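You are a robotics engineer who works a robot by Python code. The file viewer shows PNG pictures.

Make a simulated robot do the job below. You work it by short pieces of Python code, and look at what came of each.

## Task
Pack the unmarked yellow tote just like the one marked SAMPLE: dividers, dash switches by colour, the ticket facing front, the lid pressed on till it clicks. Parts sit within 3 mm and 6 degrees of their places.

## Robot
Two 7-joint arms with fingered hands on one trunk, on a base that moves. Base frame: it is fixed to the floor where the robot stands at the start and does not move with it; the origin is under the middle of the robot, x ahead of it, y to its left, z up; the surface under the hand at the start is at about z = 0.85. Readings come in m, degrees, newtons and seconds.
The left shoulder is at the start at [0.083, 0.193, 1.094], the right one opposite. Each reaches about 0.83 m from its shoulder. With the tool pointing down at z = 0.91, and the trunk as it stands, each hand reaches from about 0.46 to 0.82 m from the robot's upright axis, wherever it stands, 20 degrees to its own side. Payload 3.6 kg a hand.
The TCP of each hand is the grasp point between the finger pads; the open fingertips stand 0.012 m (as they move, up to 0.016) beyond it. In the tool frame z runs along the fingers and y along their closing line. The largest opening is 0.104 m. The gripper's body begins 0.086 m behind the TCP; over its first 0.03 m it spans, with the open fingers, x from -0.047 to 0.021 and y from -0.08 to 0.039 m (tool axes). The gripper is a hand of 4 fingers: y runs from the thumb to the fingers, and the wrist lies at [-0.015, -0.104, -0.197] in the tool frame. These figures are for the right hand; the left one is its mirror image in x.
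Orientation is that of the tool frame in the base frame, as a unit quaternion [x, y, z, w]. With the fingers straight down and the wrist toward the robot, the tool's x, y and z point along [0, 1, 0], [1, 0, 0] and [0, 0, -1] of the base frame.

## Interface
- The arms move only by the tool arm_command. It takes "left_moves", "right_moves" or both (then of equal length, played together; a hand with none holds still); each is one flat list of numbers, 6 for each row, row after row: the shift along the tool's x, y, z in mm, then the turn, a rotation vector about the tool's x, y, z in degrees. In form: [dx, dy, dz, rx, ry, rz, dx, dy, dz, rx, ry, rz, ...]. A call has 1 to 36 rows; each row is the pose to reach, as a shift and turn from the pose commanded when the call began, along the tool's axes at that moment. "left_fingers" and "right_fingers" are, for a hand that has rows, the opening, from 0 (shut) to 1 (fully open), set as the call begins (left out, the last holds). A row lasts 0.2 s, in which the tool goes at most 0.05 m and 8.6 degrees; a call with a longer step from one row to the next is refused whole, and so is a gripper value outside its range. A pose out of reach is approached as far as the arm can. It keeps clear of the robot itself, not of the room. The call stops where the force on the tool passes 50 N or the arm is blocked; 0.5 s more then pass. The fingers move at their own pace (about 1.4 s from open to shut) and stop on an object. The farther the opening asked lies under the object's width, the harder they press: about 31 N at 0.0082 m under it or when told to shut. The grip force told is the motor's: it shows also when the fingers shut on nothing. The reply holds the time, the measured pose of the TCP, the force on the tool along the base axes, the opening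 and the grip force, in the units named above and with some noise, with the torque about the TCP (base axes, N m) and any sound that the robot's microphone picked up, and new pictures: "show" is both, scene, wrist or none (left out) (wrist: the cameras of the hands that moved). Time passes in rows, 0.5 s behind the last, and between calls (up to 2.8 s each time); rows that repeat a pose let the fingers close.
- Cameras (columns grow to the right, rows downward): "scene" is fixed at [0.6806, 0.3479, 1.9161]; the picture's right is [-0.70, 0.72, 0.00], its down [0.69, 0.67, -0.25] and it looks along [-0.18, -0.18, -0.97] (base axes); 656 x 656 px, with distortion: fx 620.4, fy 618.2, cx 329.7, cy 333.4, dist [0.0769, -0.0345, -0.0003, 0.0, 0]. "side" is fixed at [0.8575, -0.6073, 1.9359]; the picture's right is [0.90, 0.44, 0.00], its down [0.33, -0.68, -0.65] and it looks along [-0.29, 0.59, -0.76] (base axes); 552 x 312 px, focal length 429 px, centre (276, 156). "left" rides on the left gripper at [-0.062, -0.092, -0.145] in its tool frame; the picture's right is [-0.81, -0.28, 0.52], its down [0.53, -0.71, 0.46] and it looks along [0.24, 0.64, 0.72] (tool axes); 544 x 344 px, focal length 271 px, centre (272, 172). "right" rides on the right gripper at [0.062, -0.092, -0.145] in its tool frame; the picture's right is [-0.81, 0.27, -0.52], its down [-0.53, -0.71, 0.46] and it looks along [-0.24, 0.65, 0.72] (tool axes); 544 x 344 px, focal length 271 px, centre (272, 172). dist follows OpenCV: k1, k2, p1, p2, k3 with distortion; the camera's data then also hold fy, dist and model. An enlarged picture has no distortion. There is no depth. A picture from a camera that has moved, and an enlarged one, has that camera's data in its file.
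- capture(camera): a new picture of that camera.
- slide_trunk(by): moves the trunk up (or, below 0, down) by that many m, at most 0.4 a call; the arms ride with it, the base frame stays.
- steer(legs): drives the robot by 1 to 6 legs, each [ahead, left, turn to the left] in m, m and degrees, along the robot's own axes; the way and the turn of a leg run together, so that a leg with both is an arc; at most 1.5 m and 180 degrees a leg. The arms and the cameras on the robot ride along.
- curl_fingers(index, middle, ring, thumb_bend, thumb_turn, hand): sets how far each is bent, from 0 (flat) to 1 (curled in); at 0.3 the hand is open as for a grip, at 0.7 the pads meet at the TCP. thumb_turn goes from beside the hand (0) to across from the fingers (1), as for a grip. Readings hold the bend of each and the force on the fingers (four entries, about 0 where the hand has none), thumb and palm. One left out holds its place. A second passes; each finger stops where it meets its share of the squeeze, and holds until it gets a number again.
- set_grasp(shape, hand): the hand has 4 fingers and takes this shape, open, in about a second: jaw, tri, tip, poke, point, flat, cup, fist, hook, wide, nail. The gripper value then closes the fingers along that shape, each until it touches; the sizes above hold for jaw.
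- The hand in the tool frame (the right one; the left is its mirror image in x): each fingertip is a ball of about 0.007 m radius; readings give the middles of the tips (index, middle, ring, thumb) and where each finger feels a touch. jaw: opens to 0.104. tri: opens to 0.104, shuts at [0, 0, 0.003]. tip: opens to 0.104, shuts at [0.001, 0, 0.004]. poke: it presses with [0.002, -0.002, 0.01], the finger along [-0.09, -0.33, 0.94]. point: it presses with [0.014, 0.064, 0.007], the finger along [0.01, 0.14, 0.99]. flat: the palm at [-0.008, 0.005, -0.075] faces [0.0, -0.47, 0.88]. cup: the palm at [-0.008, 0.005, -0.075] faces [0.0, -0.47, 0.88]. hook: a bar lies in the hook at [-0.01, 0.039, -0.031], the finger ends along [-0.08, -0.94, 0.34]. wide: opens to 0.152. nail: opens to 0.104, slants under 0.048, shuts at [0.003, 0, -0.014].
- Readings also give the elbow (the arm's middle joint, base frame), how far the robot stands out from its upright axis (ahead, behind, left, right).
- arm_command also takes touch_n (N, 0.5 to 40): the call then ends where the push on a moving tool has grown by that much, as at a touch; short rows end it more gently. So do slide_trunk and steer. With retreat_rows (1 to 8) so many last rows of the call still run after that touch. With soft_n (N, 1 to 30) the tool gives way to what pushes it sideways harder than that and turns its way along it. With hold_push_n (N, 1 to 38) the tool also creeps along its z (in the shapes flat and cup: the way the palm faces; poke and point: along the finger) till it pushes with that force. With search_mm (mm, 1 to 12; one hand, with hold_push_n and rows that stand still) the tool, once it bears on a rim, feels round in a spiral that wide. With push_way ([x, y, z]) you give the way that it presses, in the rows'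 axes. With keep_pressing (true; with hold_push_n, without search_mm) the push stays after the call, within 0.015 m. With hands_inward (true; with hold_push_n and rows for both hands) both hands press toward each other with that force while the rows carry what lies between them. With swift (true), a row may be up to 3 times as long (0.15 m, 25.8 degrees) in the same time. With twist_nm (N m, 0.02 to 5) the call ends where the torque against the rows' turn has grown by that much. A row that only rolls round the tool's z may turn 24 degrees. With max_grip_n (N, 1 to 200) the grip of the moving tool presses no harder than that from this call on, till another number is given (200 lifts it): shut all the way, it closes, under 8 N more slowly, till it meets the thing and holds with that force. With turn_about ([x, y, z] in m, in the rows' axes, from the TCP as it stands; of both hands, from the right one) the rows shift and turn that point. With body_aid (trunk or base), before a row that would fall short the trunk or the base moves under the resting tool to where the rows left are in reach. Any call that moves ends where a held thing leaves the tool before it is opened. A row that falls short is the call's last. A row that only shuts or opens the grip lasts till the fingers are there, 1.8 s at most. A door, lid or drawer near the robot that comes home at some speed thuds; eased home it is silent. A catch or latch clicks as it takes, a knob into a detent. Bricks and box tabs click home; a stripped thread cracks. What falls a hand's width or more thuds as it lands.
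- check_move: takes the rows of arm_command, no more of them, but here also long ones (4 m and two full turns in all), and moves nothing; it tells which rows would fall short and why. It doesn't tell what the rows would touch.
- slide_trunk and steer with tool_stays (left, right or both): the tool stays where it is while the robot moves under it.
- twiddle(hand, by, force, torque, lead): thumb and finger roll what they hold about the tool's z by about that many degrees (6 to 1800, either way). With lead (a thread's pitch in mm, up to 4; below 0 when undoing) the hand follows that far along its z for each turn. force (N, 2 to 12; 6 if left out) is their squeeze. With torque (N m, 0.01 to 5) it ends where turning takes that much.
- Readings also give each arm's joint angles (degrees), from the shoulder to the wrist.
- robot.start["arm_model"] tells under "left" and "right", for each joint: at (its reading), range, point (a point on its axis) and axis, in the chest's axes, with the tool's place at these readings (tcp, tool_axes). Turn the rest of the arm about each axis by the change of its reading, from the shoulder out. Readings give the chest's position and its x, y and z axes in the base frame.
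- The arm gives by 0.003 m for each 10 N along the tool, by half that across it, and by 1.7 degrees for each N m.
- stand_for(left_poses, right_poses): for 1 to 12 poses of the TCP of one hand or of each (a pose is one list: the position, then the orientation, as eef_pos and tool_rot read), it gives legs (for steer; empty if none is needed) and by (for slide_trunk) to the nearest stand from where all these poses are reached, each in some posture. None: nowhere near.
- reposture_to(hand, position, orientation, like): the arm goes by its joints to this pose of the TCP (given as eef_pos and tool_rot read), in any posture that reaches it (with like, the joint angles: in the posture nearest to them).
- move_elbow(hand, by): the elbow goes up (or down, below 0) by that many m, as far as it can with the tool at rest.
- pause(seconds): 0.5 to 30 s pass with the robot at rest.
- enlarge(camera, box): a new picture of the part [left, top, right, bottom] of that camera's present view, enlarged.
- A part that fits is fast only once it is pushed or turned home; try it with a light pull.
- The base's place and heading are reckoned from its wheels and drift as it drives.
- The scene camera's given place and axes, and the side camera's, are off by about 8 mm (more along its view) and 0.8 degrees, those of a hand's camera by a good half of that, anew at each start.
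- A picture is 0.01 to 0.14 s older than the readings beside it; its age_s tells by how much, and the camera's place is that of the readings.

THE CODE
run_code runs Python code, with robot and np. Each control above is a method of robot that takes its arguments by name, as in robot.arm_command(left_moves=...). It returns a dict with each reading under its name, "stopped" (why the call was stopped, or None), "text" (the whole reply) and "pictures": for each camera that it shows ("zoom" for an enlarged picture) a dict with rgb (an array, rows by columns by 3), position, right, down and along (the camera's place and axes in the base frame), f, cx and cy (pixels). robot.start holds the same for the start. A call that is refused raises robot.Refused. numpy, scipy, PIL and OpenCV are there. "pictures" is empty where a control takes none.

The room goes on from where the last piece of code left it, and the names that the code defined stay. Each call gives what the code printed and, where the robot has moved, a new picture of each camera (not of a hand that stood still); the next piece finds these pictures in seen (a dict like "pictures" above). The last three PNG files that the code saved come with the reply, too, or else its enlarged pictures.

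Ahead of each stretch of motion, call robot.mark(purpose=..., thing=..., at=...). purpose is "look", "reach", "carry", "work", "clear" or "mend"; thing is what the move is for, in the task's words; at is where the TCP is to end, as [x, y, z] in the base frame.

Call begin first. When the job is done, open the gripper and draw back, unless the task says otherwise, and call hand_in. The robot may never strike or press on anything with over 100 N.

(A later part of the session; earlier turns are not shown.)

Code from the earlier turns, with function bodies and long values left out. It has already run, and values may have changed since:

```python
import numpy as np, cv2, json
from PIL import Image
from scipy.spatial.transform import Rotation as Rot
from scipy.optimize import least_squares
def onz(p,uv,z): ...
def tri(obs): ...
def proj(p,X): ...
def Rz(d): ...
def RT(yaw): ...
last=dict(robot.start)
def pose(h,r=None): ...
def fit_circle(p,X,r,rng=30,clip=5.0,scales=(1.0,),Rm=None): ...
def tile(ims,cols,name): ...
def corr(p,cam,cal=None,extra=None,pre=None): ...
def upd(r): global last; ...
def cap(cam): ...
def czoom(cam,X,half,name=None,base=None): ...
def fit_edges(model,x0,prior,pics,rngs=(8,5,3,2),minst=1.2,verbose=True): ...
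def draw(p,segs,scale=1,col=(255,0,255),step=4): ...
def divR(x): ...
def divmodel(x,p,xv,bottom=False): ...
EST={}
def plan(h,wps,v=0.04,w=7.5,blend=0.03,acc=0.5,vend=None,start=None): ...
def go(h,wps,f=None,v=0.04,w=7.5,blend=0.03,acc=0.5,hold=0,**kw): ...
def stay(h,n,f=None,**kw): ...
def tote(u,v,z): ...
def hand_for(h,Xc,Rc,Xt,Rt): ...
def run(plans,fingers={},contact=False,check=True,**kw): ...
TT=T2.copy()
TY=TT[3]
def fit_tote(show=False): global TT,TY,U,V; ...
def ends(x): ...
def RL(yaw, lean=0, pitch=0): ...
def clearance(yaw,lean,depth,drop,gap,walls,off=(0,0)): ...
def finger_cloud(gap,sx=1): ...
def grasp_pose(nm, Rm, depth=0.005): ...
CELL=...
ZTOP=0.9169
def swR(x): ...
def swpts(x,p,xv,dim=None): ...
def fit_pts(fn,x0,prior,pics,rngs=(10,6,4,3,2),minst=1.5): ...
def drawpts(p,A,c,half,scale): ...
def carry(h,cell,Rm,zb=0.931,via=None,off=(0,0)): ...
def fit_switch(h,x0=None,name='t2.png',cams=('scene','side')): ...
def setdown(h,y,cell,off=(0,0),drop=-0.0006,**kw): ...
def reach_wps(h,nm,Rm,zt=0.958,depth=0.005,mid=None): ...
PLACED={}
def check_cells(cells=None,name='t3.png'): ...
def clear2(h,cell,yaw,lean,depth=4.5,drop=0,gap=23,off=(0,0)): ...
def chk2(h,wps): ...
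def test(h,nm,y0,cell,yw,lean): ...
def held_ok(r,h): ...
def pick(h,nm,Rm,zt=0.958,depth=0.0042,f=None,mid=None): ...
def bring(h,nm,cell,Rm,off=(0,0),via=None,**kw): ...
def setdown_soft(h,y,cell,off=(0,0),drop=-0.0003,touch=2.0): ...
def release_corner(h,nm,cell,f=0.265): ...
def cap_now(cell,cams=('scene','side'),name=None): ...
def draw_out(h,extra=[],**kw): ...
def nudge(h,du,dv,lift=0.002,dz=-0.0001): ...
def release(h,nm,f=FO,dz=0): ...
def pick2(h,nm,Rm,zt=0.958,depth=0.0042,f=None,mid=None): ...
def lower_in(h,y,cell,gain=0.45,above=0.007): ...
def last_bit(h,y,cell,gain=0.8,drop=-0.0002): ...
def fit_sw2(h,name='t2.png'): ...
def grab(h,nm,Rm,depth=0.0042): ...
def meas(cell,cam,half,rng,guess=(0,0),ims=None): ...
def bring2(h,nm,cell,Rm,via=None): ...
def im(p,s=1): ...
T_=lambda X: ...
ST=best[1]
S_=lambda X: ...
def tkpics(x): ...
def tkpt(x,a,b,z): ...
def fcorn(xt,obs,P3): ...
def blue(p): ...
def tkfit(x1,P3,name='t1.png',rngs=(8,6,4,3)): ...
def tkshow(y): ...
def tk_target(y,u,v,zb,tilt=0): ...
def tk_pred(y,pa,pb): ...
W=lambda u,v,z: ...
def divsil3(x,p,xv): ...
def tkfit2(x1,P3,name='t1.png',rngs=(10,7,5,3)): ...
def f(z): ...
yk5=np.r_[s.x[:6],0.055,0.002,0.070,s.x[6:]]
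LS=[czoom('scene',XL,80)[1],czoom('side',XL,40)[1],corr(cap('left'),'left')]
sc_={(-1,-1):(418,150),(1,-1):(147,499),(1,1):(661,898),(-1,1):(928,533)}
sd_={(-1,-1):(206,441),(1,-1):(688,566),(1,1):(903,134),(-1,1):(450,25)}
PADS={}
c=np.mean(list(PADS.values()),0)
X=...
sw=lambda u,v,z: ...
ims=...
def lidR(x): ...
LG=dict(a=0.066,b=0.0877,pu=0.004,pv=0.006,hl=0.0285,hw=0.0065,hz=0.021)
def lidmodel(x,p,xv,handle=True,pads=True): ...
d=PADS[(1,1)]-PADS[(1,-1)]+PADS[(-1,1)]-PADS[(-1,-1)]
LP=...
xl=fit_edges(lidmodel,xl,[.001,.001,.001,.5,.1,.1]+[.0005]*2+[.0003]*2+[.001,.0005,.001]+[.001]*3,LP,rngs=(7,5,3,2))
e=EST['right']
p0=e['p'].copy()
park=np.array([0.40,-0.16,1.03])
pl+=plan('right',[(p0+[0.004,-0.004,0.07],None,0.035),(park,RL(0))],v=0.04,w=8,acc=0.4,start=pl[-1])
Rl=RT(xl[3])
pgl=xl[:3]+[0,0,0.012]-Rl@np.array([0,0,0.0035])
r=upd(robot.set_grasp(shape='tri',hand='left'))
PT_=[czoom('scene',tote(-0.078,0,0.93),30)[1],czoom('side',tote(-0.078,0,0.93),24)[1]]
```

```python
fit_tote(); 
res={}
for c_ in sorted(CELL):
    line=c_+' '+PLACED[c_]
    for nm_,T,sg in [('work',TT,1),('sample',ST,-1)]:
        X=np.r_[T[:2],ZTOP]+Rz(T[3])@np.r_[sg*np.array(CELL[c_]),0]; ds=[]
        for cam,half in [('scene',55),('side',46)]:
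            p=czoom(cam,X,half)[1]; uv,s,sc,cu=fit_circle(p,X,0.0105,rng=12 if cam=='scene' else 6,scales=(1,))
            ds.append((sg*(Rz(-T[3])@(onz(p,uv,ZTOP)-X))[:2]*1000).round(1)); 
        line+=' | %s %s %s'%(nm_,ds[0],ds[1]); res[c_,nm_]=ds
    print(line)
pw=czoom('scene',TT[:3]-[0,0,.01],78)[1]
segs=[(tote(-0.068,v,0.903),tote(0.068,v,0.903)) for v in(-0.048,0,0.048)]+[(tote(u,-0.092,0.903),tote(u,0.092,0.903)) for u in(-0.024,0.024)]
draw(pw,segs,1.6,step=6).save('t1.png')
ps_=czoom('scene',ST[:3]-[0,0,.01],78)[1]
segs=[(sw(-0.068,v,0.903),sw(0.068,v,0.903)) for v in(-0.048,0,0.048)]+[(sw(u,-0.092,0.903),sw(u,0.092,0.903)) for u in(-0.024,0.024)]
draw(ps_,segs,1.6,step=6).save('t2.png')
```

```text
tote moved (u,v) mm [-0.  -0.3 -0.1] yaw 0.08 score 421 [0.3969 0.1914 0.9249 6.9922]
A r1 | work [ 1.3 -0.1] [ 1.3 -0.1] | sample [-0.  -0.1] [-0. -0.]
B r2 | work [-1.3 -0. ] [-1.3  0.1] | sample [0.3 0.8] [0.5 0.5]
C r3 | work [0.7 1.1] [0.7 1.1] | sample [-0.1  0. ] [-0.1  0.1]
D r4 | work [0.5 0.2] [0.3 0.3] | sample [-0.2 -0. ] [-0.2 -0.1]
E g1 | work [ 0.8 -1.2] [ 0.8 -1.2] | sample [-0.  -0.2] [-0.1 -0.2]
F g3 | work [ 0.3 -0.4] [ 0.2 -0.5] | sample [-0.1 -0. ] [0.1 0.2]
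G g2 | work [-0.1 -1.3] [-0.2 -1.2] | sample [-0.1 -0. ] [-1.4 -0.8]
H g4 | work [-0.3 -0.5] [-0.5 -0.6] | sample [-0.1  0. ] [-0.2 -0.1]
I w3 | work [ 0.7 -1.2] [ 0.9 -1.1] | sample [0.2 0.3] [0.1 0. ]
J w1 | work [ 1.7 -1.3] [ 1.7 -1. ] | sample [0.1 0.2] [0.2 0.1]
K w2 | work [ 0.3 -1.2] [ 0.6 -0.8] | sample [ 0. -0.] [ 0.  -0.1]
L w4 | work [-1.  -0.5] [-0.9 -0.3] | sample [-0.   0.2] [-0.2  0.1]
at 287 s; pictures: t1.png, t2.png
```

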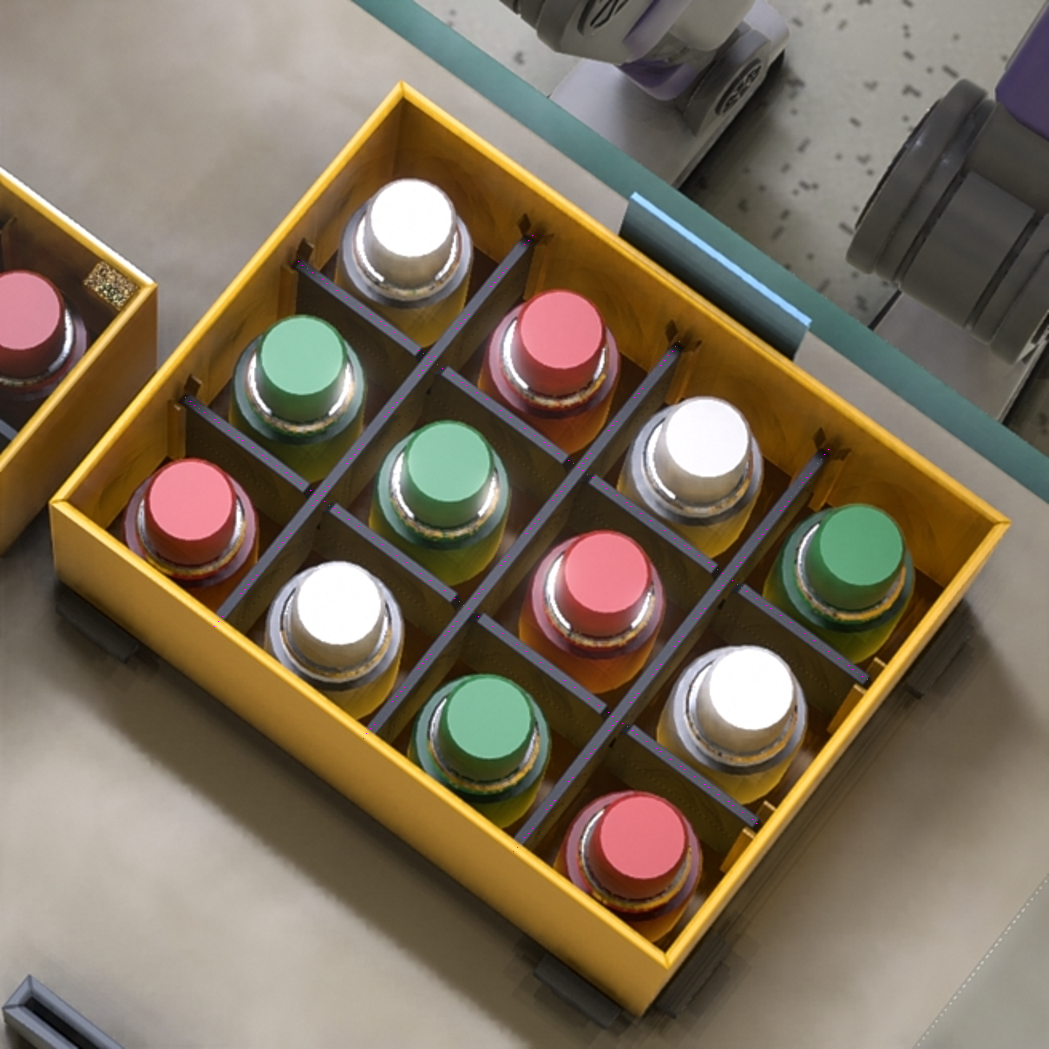

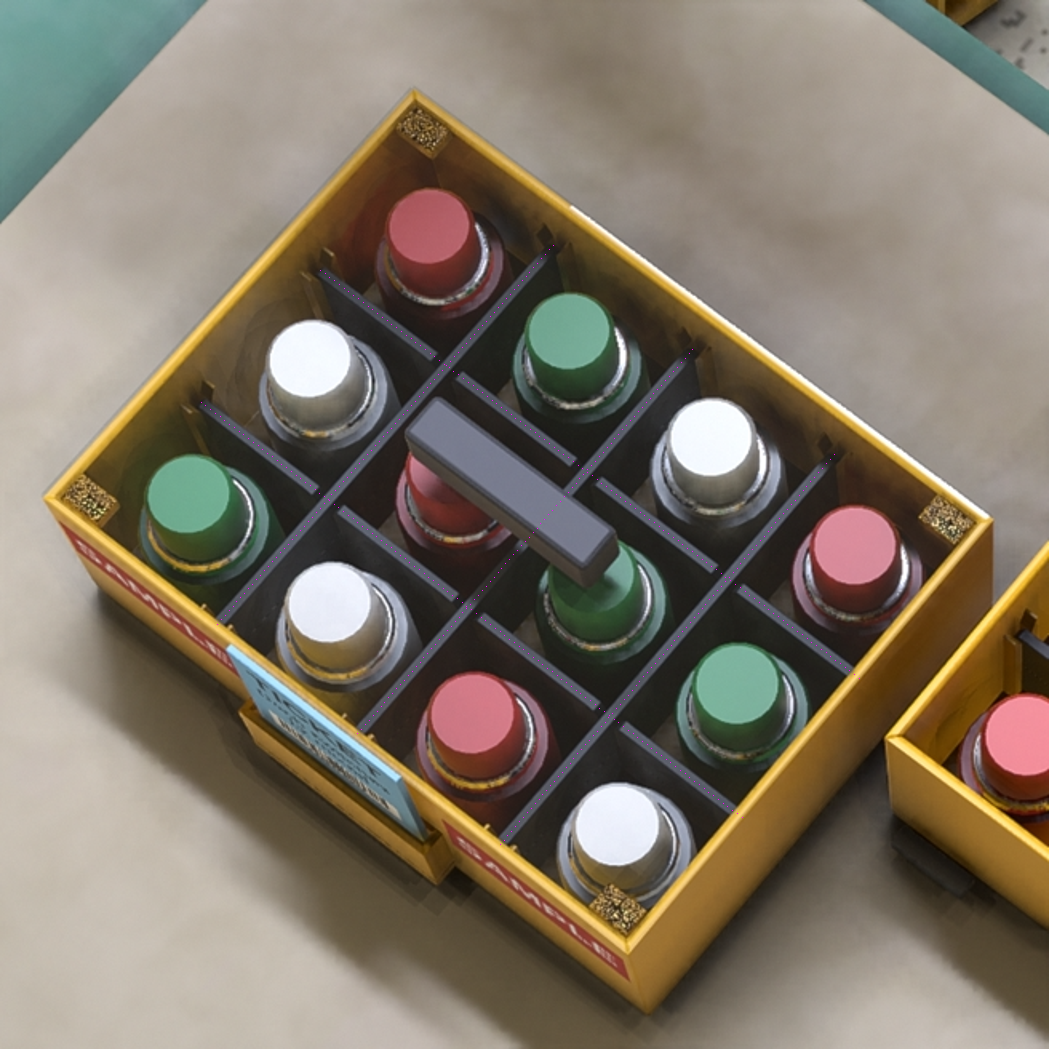

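```python
h='left'
r=go(h,[(pgl+[0,0,0.03],Rl,0.02),(pgl,Rl)],f=0.34,v=0.022,w=6,acc=0.3)
print(r['left_fingertips'])
pm,Rm_=pose(h,r); print('hand vs lid',(Rz(-xl[3])@(pm-xl[:3])*1000).round(1))
P3=[czoom('scene',xl[:3]+[0,0,.012],34)[1],czoom('side',xl[:3]+[0,0,.012],24)[1],czoom('left',xl[:3]+[0,0,.012],75)[1]]
tile([draw(p,lidmodel(xl,p,xl),1) for p in P3],3,'t1.png')
```

```text
left t 289.5 stop:  | pos [0.34   0.4416 0.8819] d [-0.3 -0.7  0.6] [ 0.14  0.14 -0.12] | F [0.1, 0.1, 0.3] gap 0.0328 grip 0.0 [0.0, 0.1, 0.1, 0.1, 0.0, 0.0] 
[[-0.0087, 0.0241, 0.0034], [0.0094, 0.0244, 0.004], [0.0249, -0.0074, -0.0551], [0.0007, -0.0247, 0.0029]]
hand vs lid [-0.5 -0.9 16.3]
at 290 s; pictures: scene, left, side, t1.png
```

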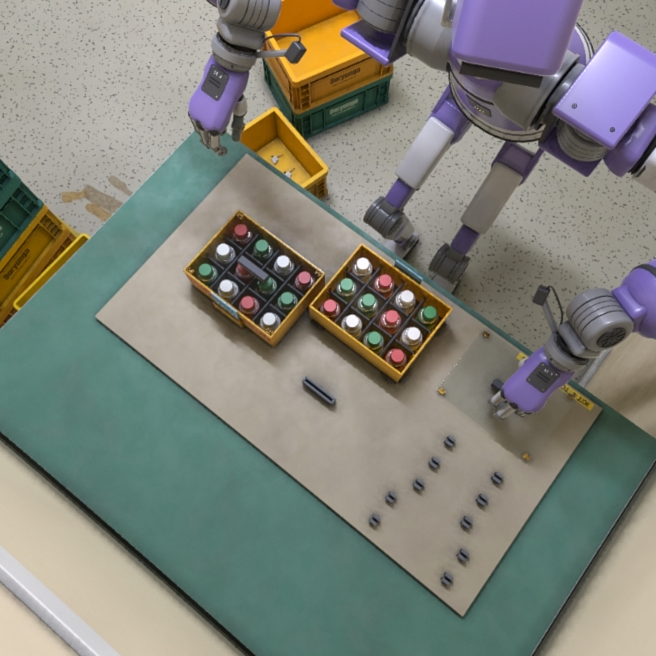

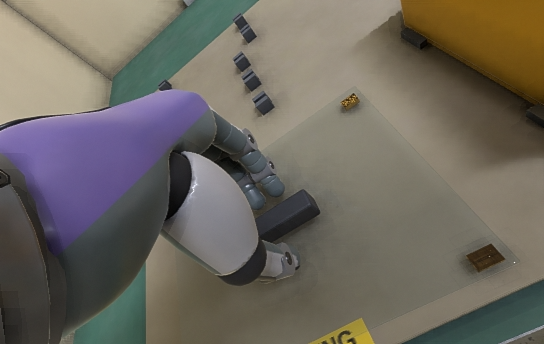

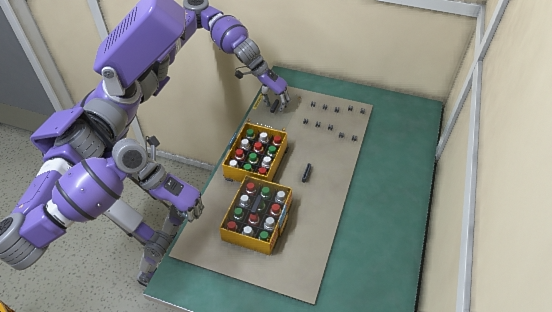

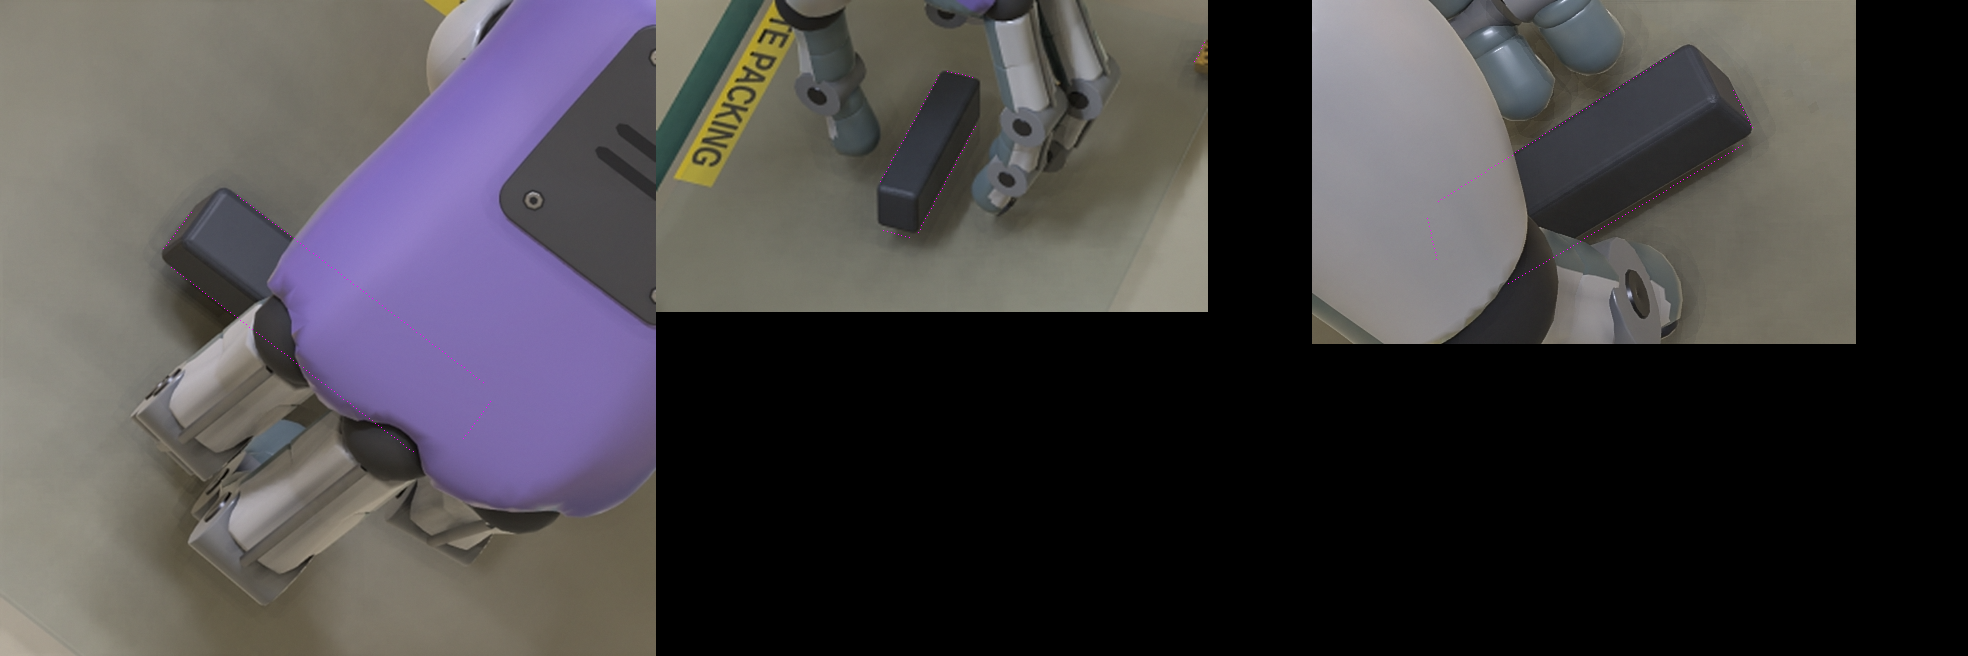

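```python
r=stay(h,1,f=0,max_grip_n=16,contact=True)
print(r['left_fingertips'],r['left_ft_torque'])
LP=[czoom('scene',xl[:3],80)[1],czoom('side',xl[:3],40)[1],corr(cap('left'),'left')]
xl2=fit_edges(lambda x,p,xv:lidmodel(x,p,xv,handle=False),xl,[.002,.002,.001,2,1,1]+[1e-6]*7+[1e-6]*3,LP[:2],rngs=(9,6,4,3,2)); print(xl2[:6],xl[:6])
tile([draw(p,lidmodel(xl2,p,xl2),1,step=3) for p in LP],3,'t1.png')
```

```text
left t 291.0 stop:  | pos [0.3402 0.4413 0.8817] d [-0.1 -1.   0.4] [ 0.14  0.14 -0.12] | F [0.35, -0.06, 0.04] gap 0.0104 grip 16.2 [4.9, 7.6, 0.1, 0.1, 12.4, 0.0] [[-0.0078, 0.0049, 0.0024], [0.0094, 0.0052, 0.0037], None, [-0.0005, -0.0088, 0.0029]]
[[-0.0075, 0.0095, 0.0027], [0.0085, 0.01, 0.0039], [0.0247, -0.0067, -0.0582], [0.0005, -0.0136, 0.0033]] [0.02, 0.0, -0.05]
  n 67 / 68 med 0.23;  n 55 / 68 med 0.23;
[ 0.3392  0.4426  0.8655  5.8227  0.2108 -0.093 ] [ 0.3404  0.4425  0.8656  5.9571  0.0039 -0.0218]
at 291 s; pictures: scene, left, side, t1.png
```

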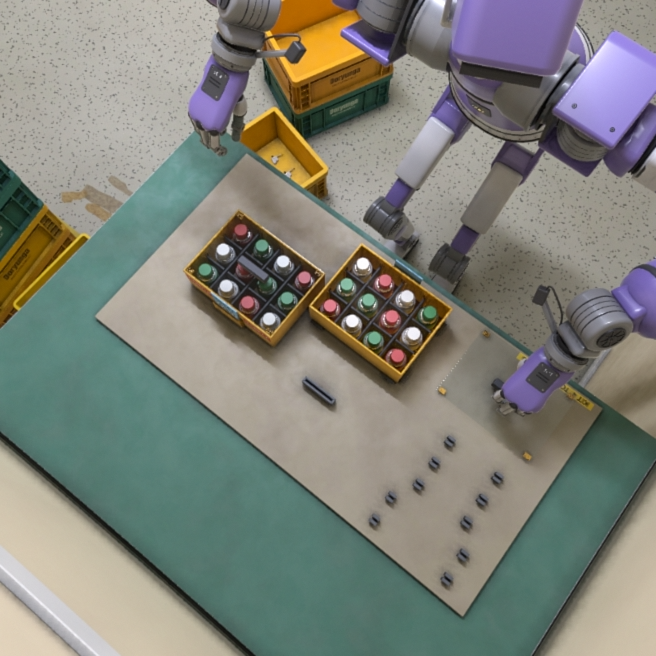

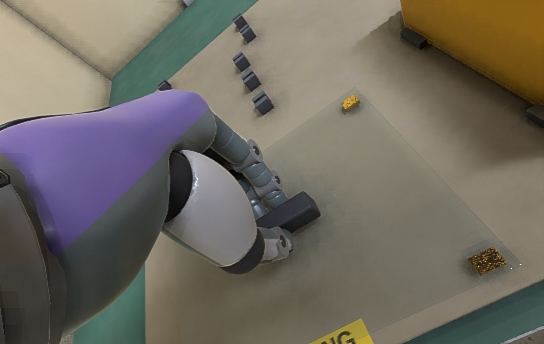

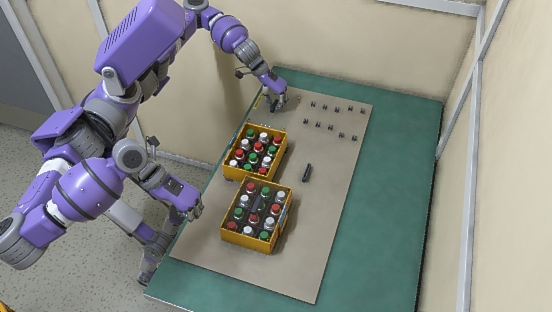

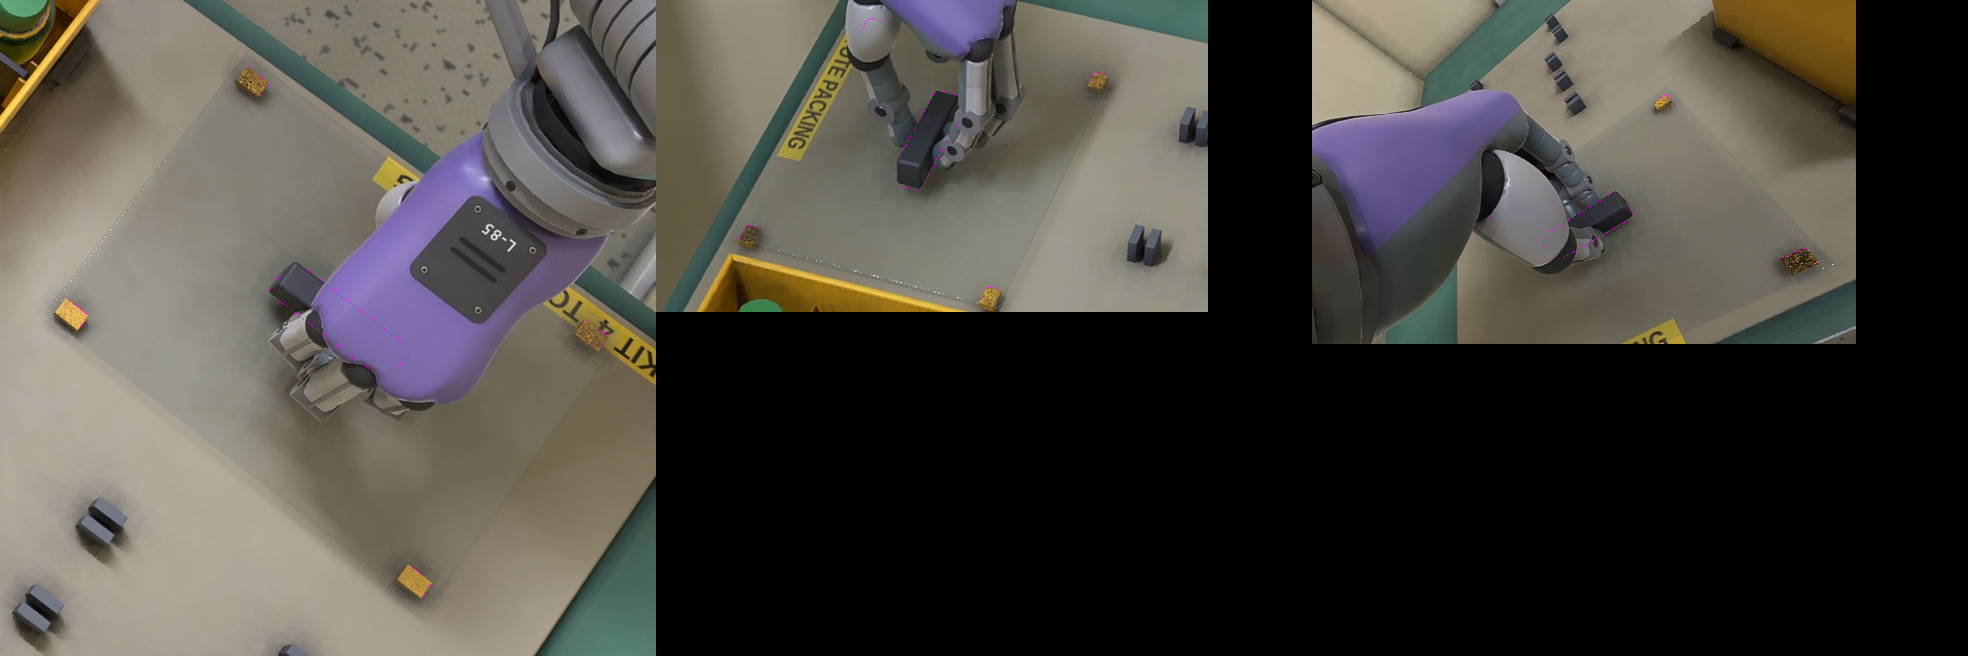

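```python
robot.mark(purpose='carry',thing='lid',at=list(tote(0,0,0.941)))
pa=(EST[h]['p'].copy(),EST[h]['R'].copy())
pt,Rt=hand_for(h,xl2[:3],lidR(xl2),tote(0.001,0,0.955),Rz(TY))
p0=pa[0]; pl=[(p0+[0,0,d],pa[1]) for d in (0.003,0.011)]
pl+=plan(h,[(np.r_[p0[:2],pt[2]+0.012],None,0.035),(np.r_[pt[:2],pt[2]+0.010],Rt,0.02),(pt,Rt)],v=0.03,w=5,acc=0.25,start=pl[-1])
r=run({h:pl})
def lid_pred(x,pa,pb):
    Rd=pb[1]@pa[1].T; c=pb[0]+Rd@(x[:3]-pa[0]); a=Rot.from_matrix(Rd@lidR(x)).as_euler('ZYX',degrees=True)
    return np.r_[c,a[0],a[2],a[1],x[6:13],0,0,0]
x1=lid_pred(xl2,pa,pose(h,r))
def lidpics(x):
    ps=[czoom('scene',x[:3],82)[1],czoom('side',x[:3],56)[1],corr(cap('left'),'left')]; ps[-1]['hand']=True; return ps
LP=lidpics(x1)
draw(LP[0],lidmodel(x1,LP[0],x1),1.5,step=3).save('t1.png'); draw(LP[1],lidmodel(x1,LP[1],x1),2,step=3).save('t2.png'); draw(LP[2],lidmodel(x1,LP[2],x1),2,step=3).save('t3.png')
```

```text
left t 294.9 stop:  | pos [0.3998 0.1901 0.9719] d [ 0.6 -0.9  0.8] [ 0.15 -0.45 -0.22] | F [0.3, -0.4, -1.7] gap 0.0068 grip 16.1 [6.8, 8.4, 0.0, 0.0, 15.2, 0.1] [[-0.0097, 0.0052, 0.0039], [0.0086, 0.0047, 0.0044], None, [-0.0001, -0.0092, 0.0027]]
at 295 s; pictures: scene, left, side, t1.png, t2.png, t3.png
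```

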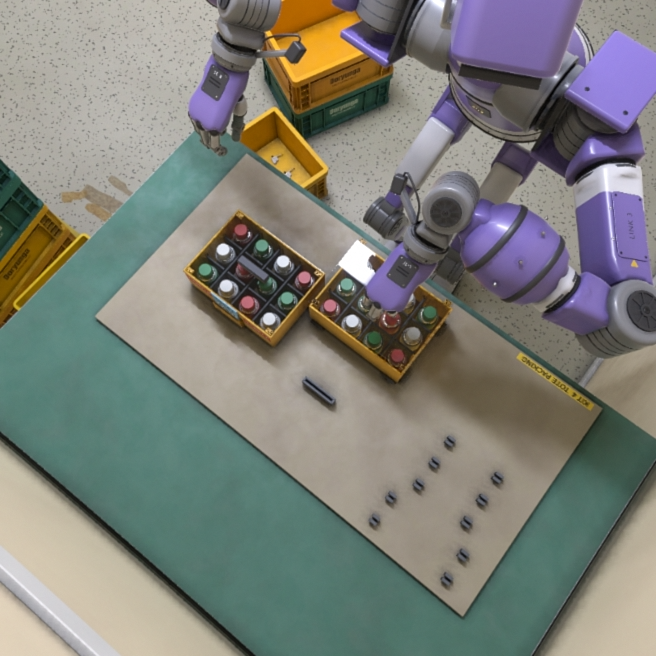

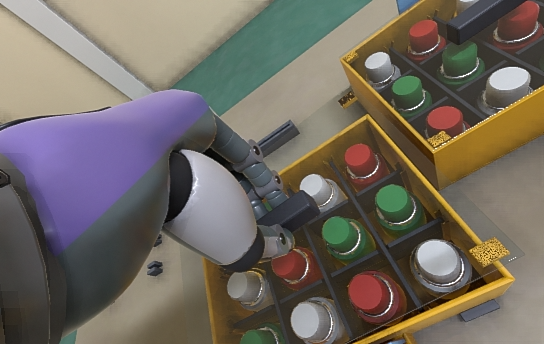

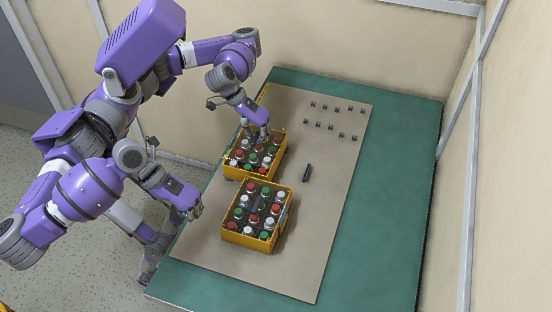

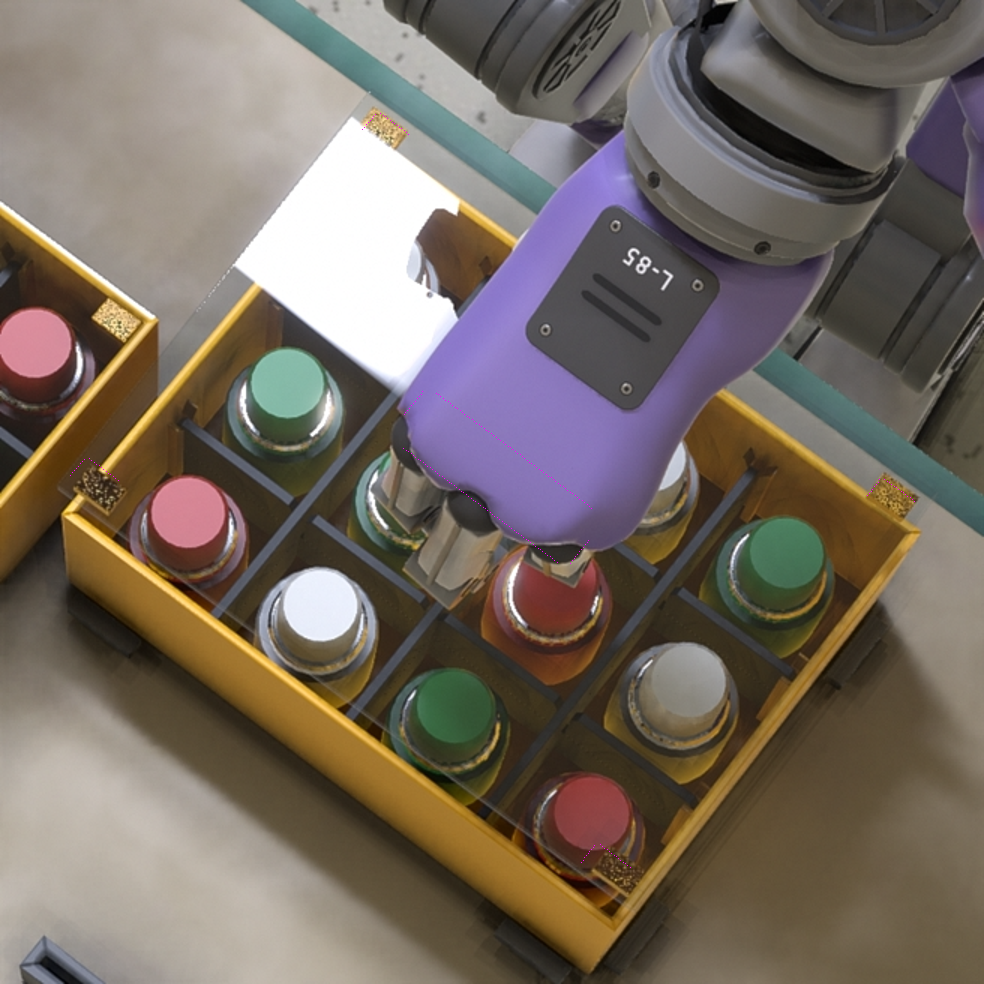

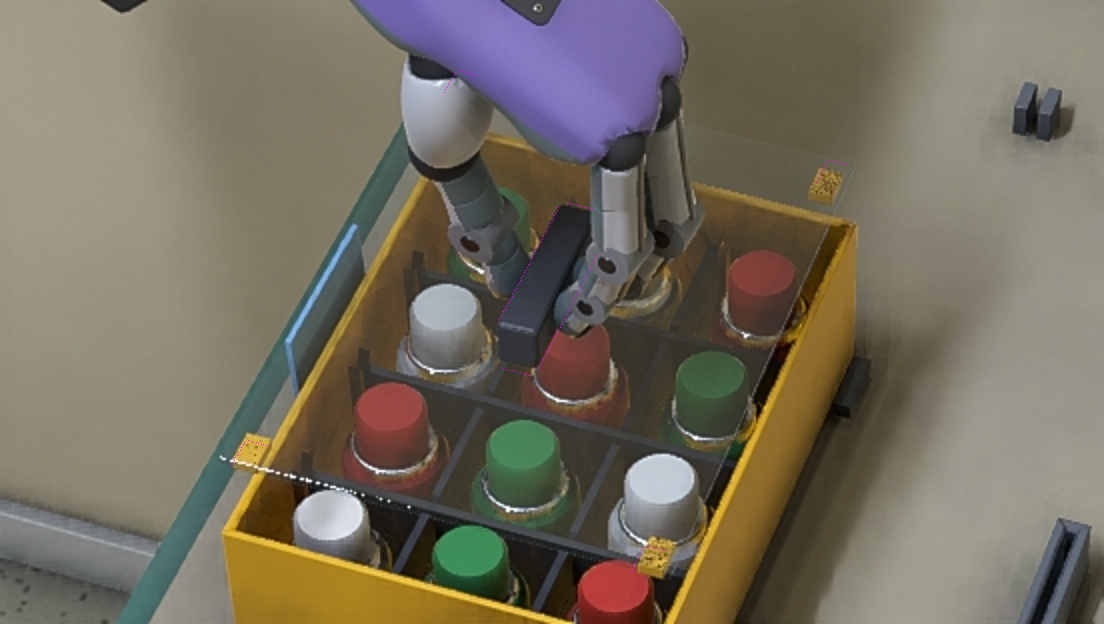

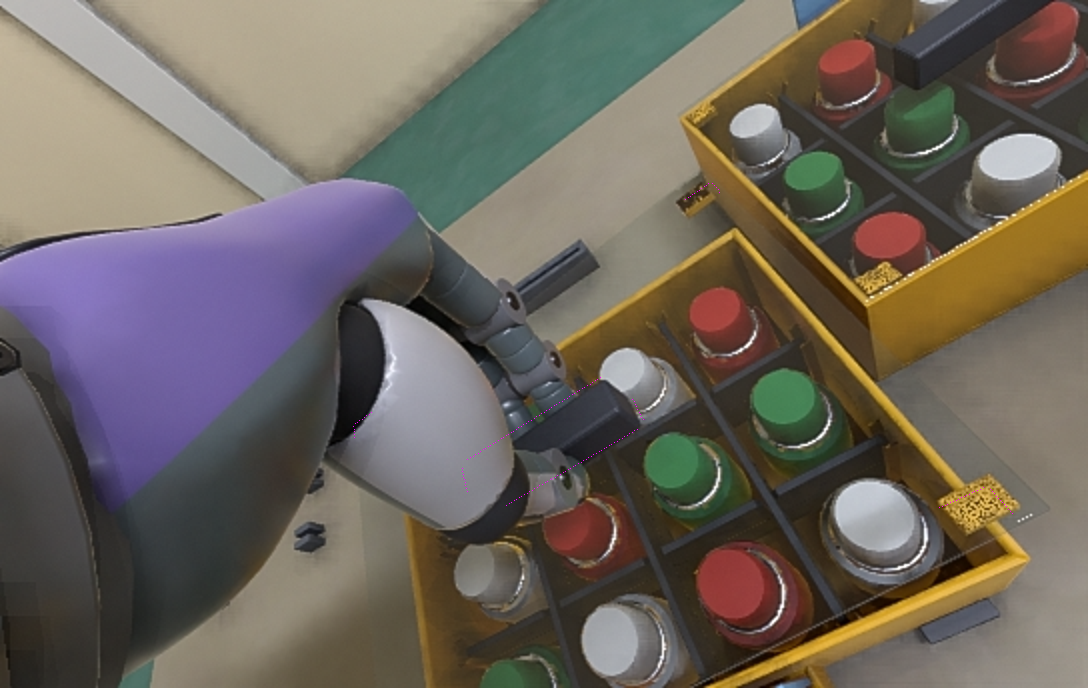

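```python
def padc(x,k,z=0): return x[:3]+lidR(x)@np.array([k[0]*x[6],k[1]*x[7],z])
def padq(x,k,z=0): return np.array([x[:3]+lidR(x)@np.array([k[0]*x[6]+a*0.004,k[1]*x[7]+b*0.006,z]) for a,b in[(-1,-1),(1,-1),(1,1),(-1,1)]])
def lid_from(obs,x1,sig=1.0):
    def f(z):
        x=np.r_[z[:6],x1[6:13]]
        return np.concatenate([(proj(p,padc(x,k)+(z[6:9] if p.get('hand') else 0))[0]-uv)/(sig if len(o)==0 else o[0]) for p,k,uv,*o in obs]+[z[6:9]/0.001])
    s=least_squares(f,np.r_[x1[:6],0,0,0],x_scale=[.001]*3+[1]*3+[.001]*3); print('res',s.fun.round(1)); return np.r_[s.x[:6],x1[6:13],s.x[6:]]
def lidshow(x):
    print('centre',T_(x[:3]),'yaw %.2f roll %.2f pitch %.2f'%(x[3]-TY,x[4],x[5]),'handcam',(x[13:]*1000).round(1))
    for k in [(-1,-1),(1,-1),(1,1),(-1,1)]:
        print('  pad',k,'foot off',(T_(padc(x,k,-0.006))-[k[0]*x[6]*1000,k[1]*x[7]*1000,925]).round(1))
obs=[(LP[0],k,np.array(uv)/1.5) for k,uv in [((-1,-1),(385,129)),((1,-1),(100,487)),((1,1),(620,870)),((-1,1),(896,495))]]+[(LP[1],k,np.array(uv)/2) for k,uv in [((-1,-1),(252,449)),((1,-1),(657,553)),((1,1),(826,182))]]+[(LP[2],k,np.array(uv)/2) for k,uv in[((1,-1),(694,197)),((-1,-1),(980,503))]]
x2=lid_from(obs,x1); lidshow(x2)
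VIEWS=[('scene',(-1,-1)),('scene',(1,-1)),('scene',(1,1)),('scene',(-1,1)),('side',(-1,-1)),('side',(1,-1)),('side',(1,1)),('left',(1,-1)),('left',(-1,-1))]
def padpics(x,views=VIEWS):
    out=[]
    for cam,k in views:
        p=czoom(cam,padc(x,k),{'scene':55,'side':46,'left':46}[cam])[1]
        if cam=='left': p['hand']=True
        out.append((cam,k,p))
    return out
def padtile(x,PP,name='t1.png',foot=False):
    ims=[]
    for cam,k,p in PP:
        o=x[13:16] if p.get('hand') else 0
        q=padq(x,k)+o; c_=proj(p,q.mean(0))[0]; hf={'scene':52,'side':35,'left':105}[cam]; s=210/hf
        i=Image.fromarray(p['rgb']).transform((420,420),Image.AFFINE,(1/s,0,c_[0]-hf,0,1/s,c_[1]-hf),Image.BICUBIC); a=np.array(i)
        for qq,col in [(q,(255,0,255))]+([(padq(x,k,-0.006)+o,(0,255,255))] if foot else []):
            uv=(proj(p,qq)-c_+hf)*s
            for j in range(4):
                for t in np.linspace(0,1,14):
                    u_,v_=(uv[j]*(1-t)+uv[(j+1)%4]*t).astype(int)
                    if 0<=u_<419 and 0<=v_<419: a[v_:v_+2,u_:u_+2]=col
        ims.append(Image.fromarray(a))
    o=Image.new('RGB',(420*4,420*((len(ims)+3)//4)))
    for j,i in enumerate(ims): o.paste(i,(420*(j%4),420*(j//4)))
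    o.save(name)
PP=padpics(x2); padtile(x2,PP); print([round(p['f']) for _,_,p in PP])
```

```text
res [-0.4  0.2  0.7  0.5 -0.4 -0.4 -0.8 -0.1 -0.3 -0.6 -0.6 -0.  -0.2 -0.3  0.4 -0.2 -0.5  0.2 -0.4 -0.9  0.2]
centre [  0.6   0.1 955. ] yaw 1.20 roll -2.74 pitch 0.91 handcam [-0.4 -0.9  0.2]
  pad (-1, -1) foot off [ 2.4 -1.5 29.3]
  pad (1, -1) foot off [ 2.4  1.3 27.2]
  pad (1, 1) foot off [-1.3  1.  18.8]
  pad (-1, 1) foot off [-1.4 -1.7 20.9]
[3706, 3692, 3690, 3695, 2572, 2572, 2572, 1605, 1605]
at 295 s; pictures: t1.png
```

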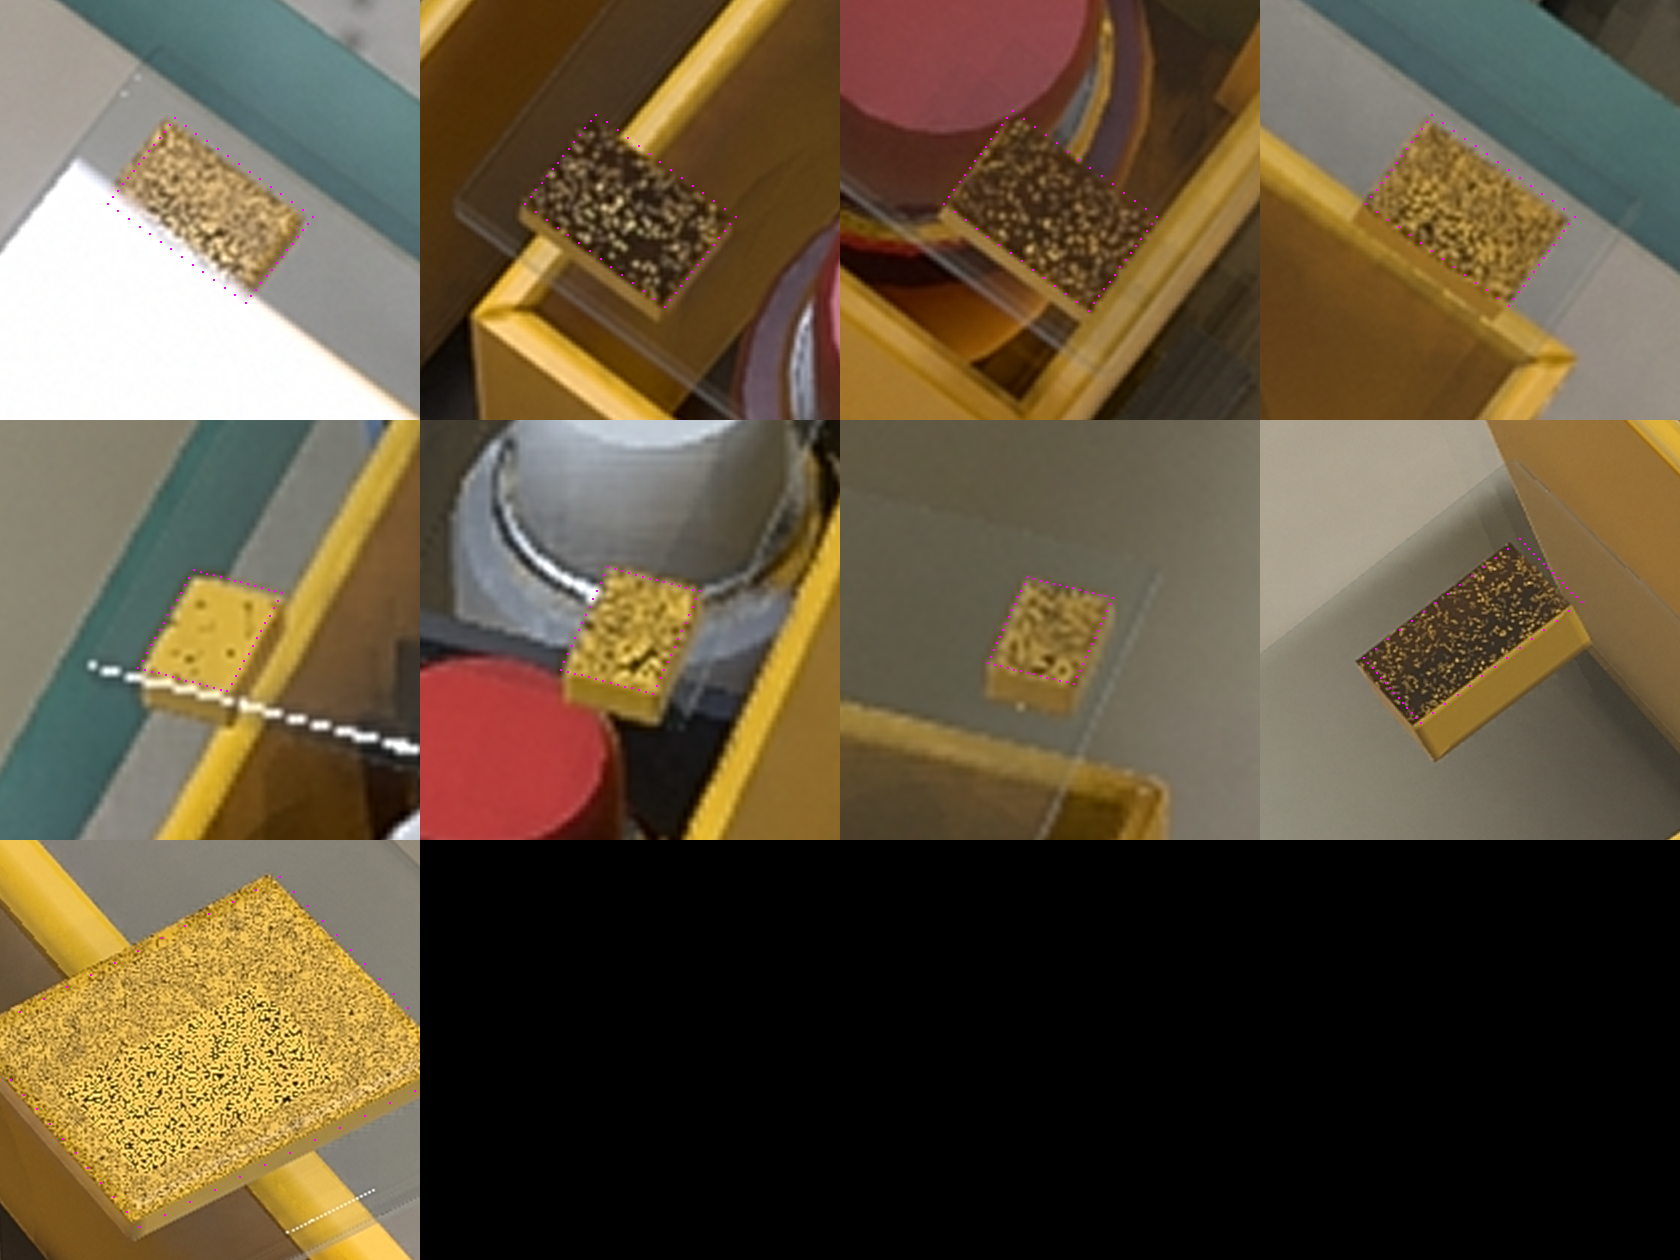

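```python
pa=(EST[h]['p'].copy(),EST[h]['R'].copy()); pm0=pose(h,last)
pt,Rt=hand_for(h,x2[:3],lidR(x2),tote(0,0,0.925+0.0045+0.003),Rz(TY))
mid=(pa[0]*0.6+pt*0.4); mid[:2]=pt[:2]
pl=plan(h,[(mid,Rt,0.004),(pt,Rt)],v=0.006,w=1.6,acc=0.5); print(len(pl))
r=run({h:pl})
x1=lid_pred(x2,pm0,pose(h,r)); lidshow(x1)
PP=padpics(x1); padtile(x1,PP)
```

```text
6
left t 296.5 stop:  | pos [0.397  0.1908 0.9475] d [-1.   0.6 -0.8] [0.13 0.01 0.11] | F [-0.2, -0.2, -1.3] gap 0.0067 grip 15.9 [6.7, 8.3, 0.0, 0.0, 15.3, 0.0] [[-0.0092, 0.0058, 0.0044], [0.0078, 0.0046, 0.0047], None, [-0.0001, -0.0092, 0.0029]]
centre [ -1.9   2.  930.7] yaw 0.34 roll 0.07 pitch 0.45 handcam [0. 0. 0.]
  pad (-1, -1) foot off [-1.5  1.6  0.1]
  pad (1, -1) foot off [-1.4  2.4 -0.9]
  pad (1, 1) foot off [-2.5  2.3 -0.7]
  pad (-1, 1) foot off [-2.5  1.6  0.4]
at 297 s; pictures: scene, left, side, t1.png
```

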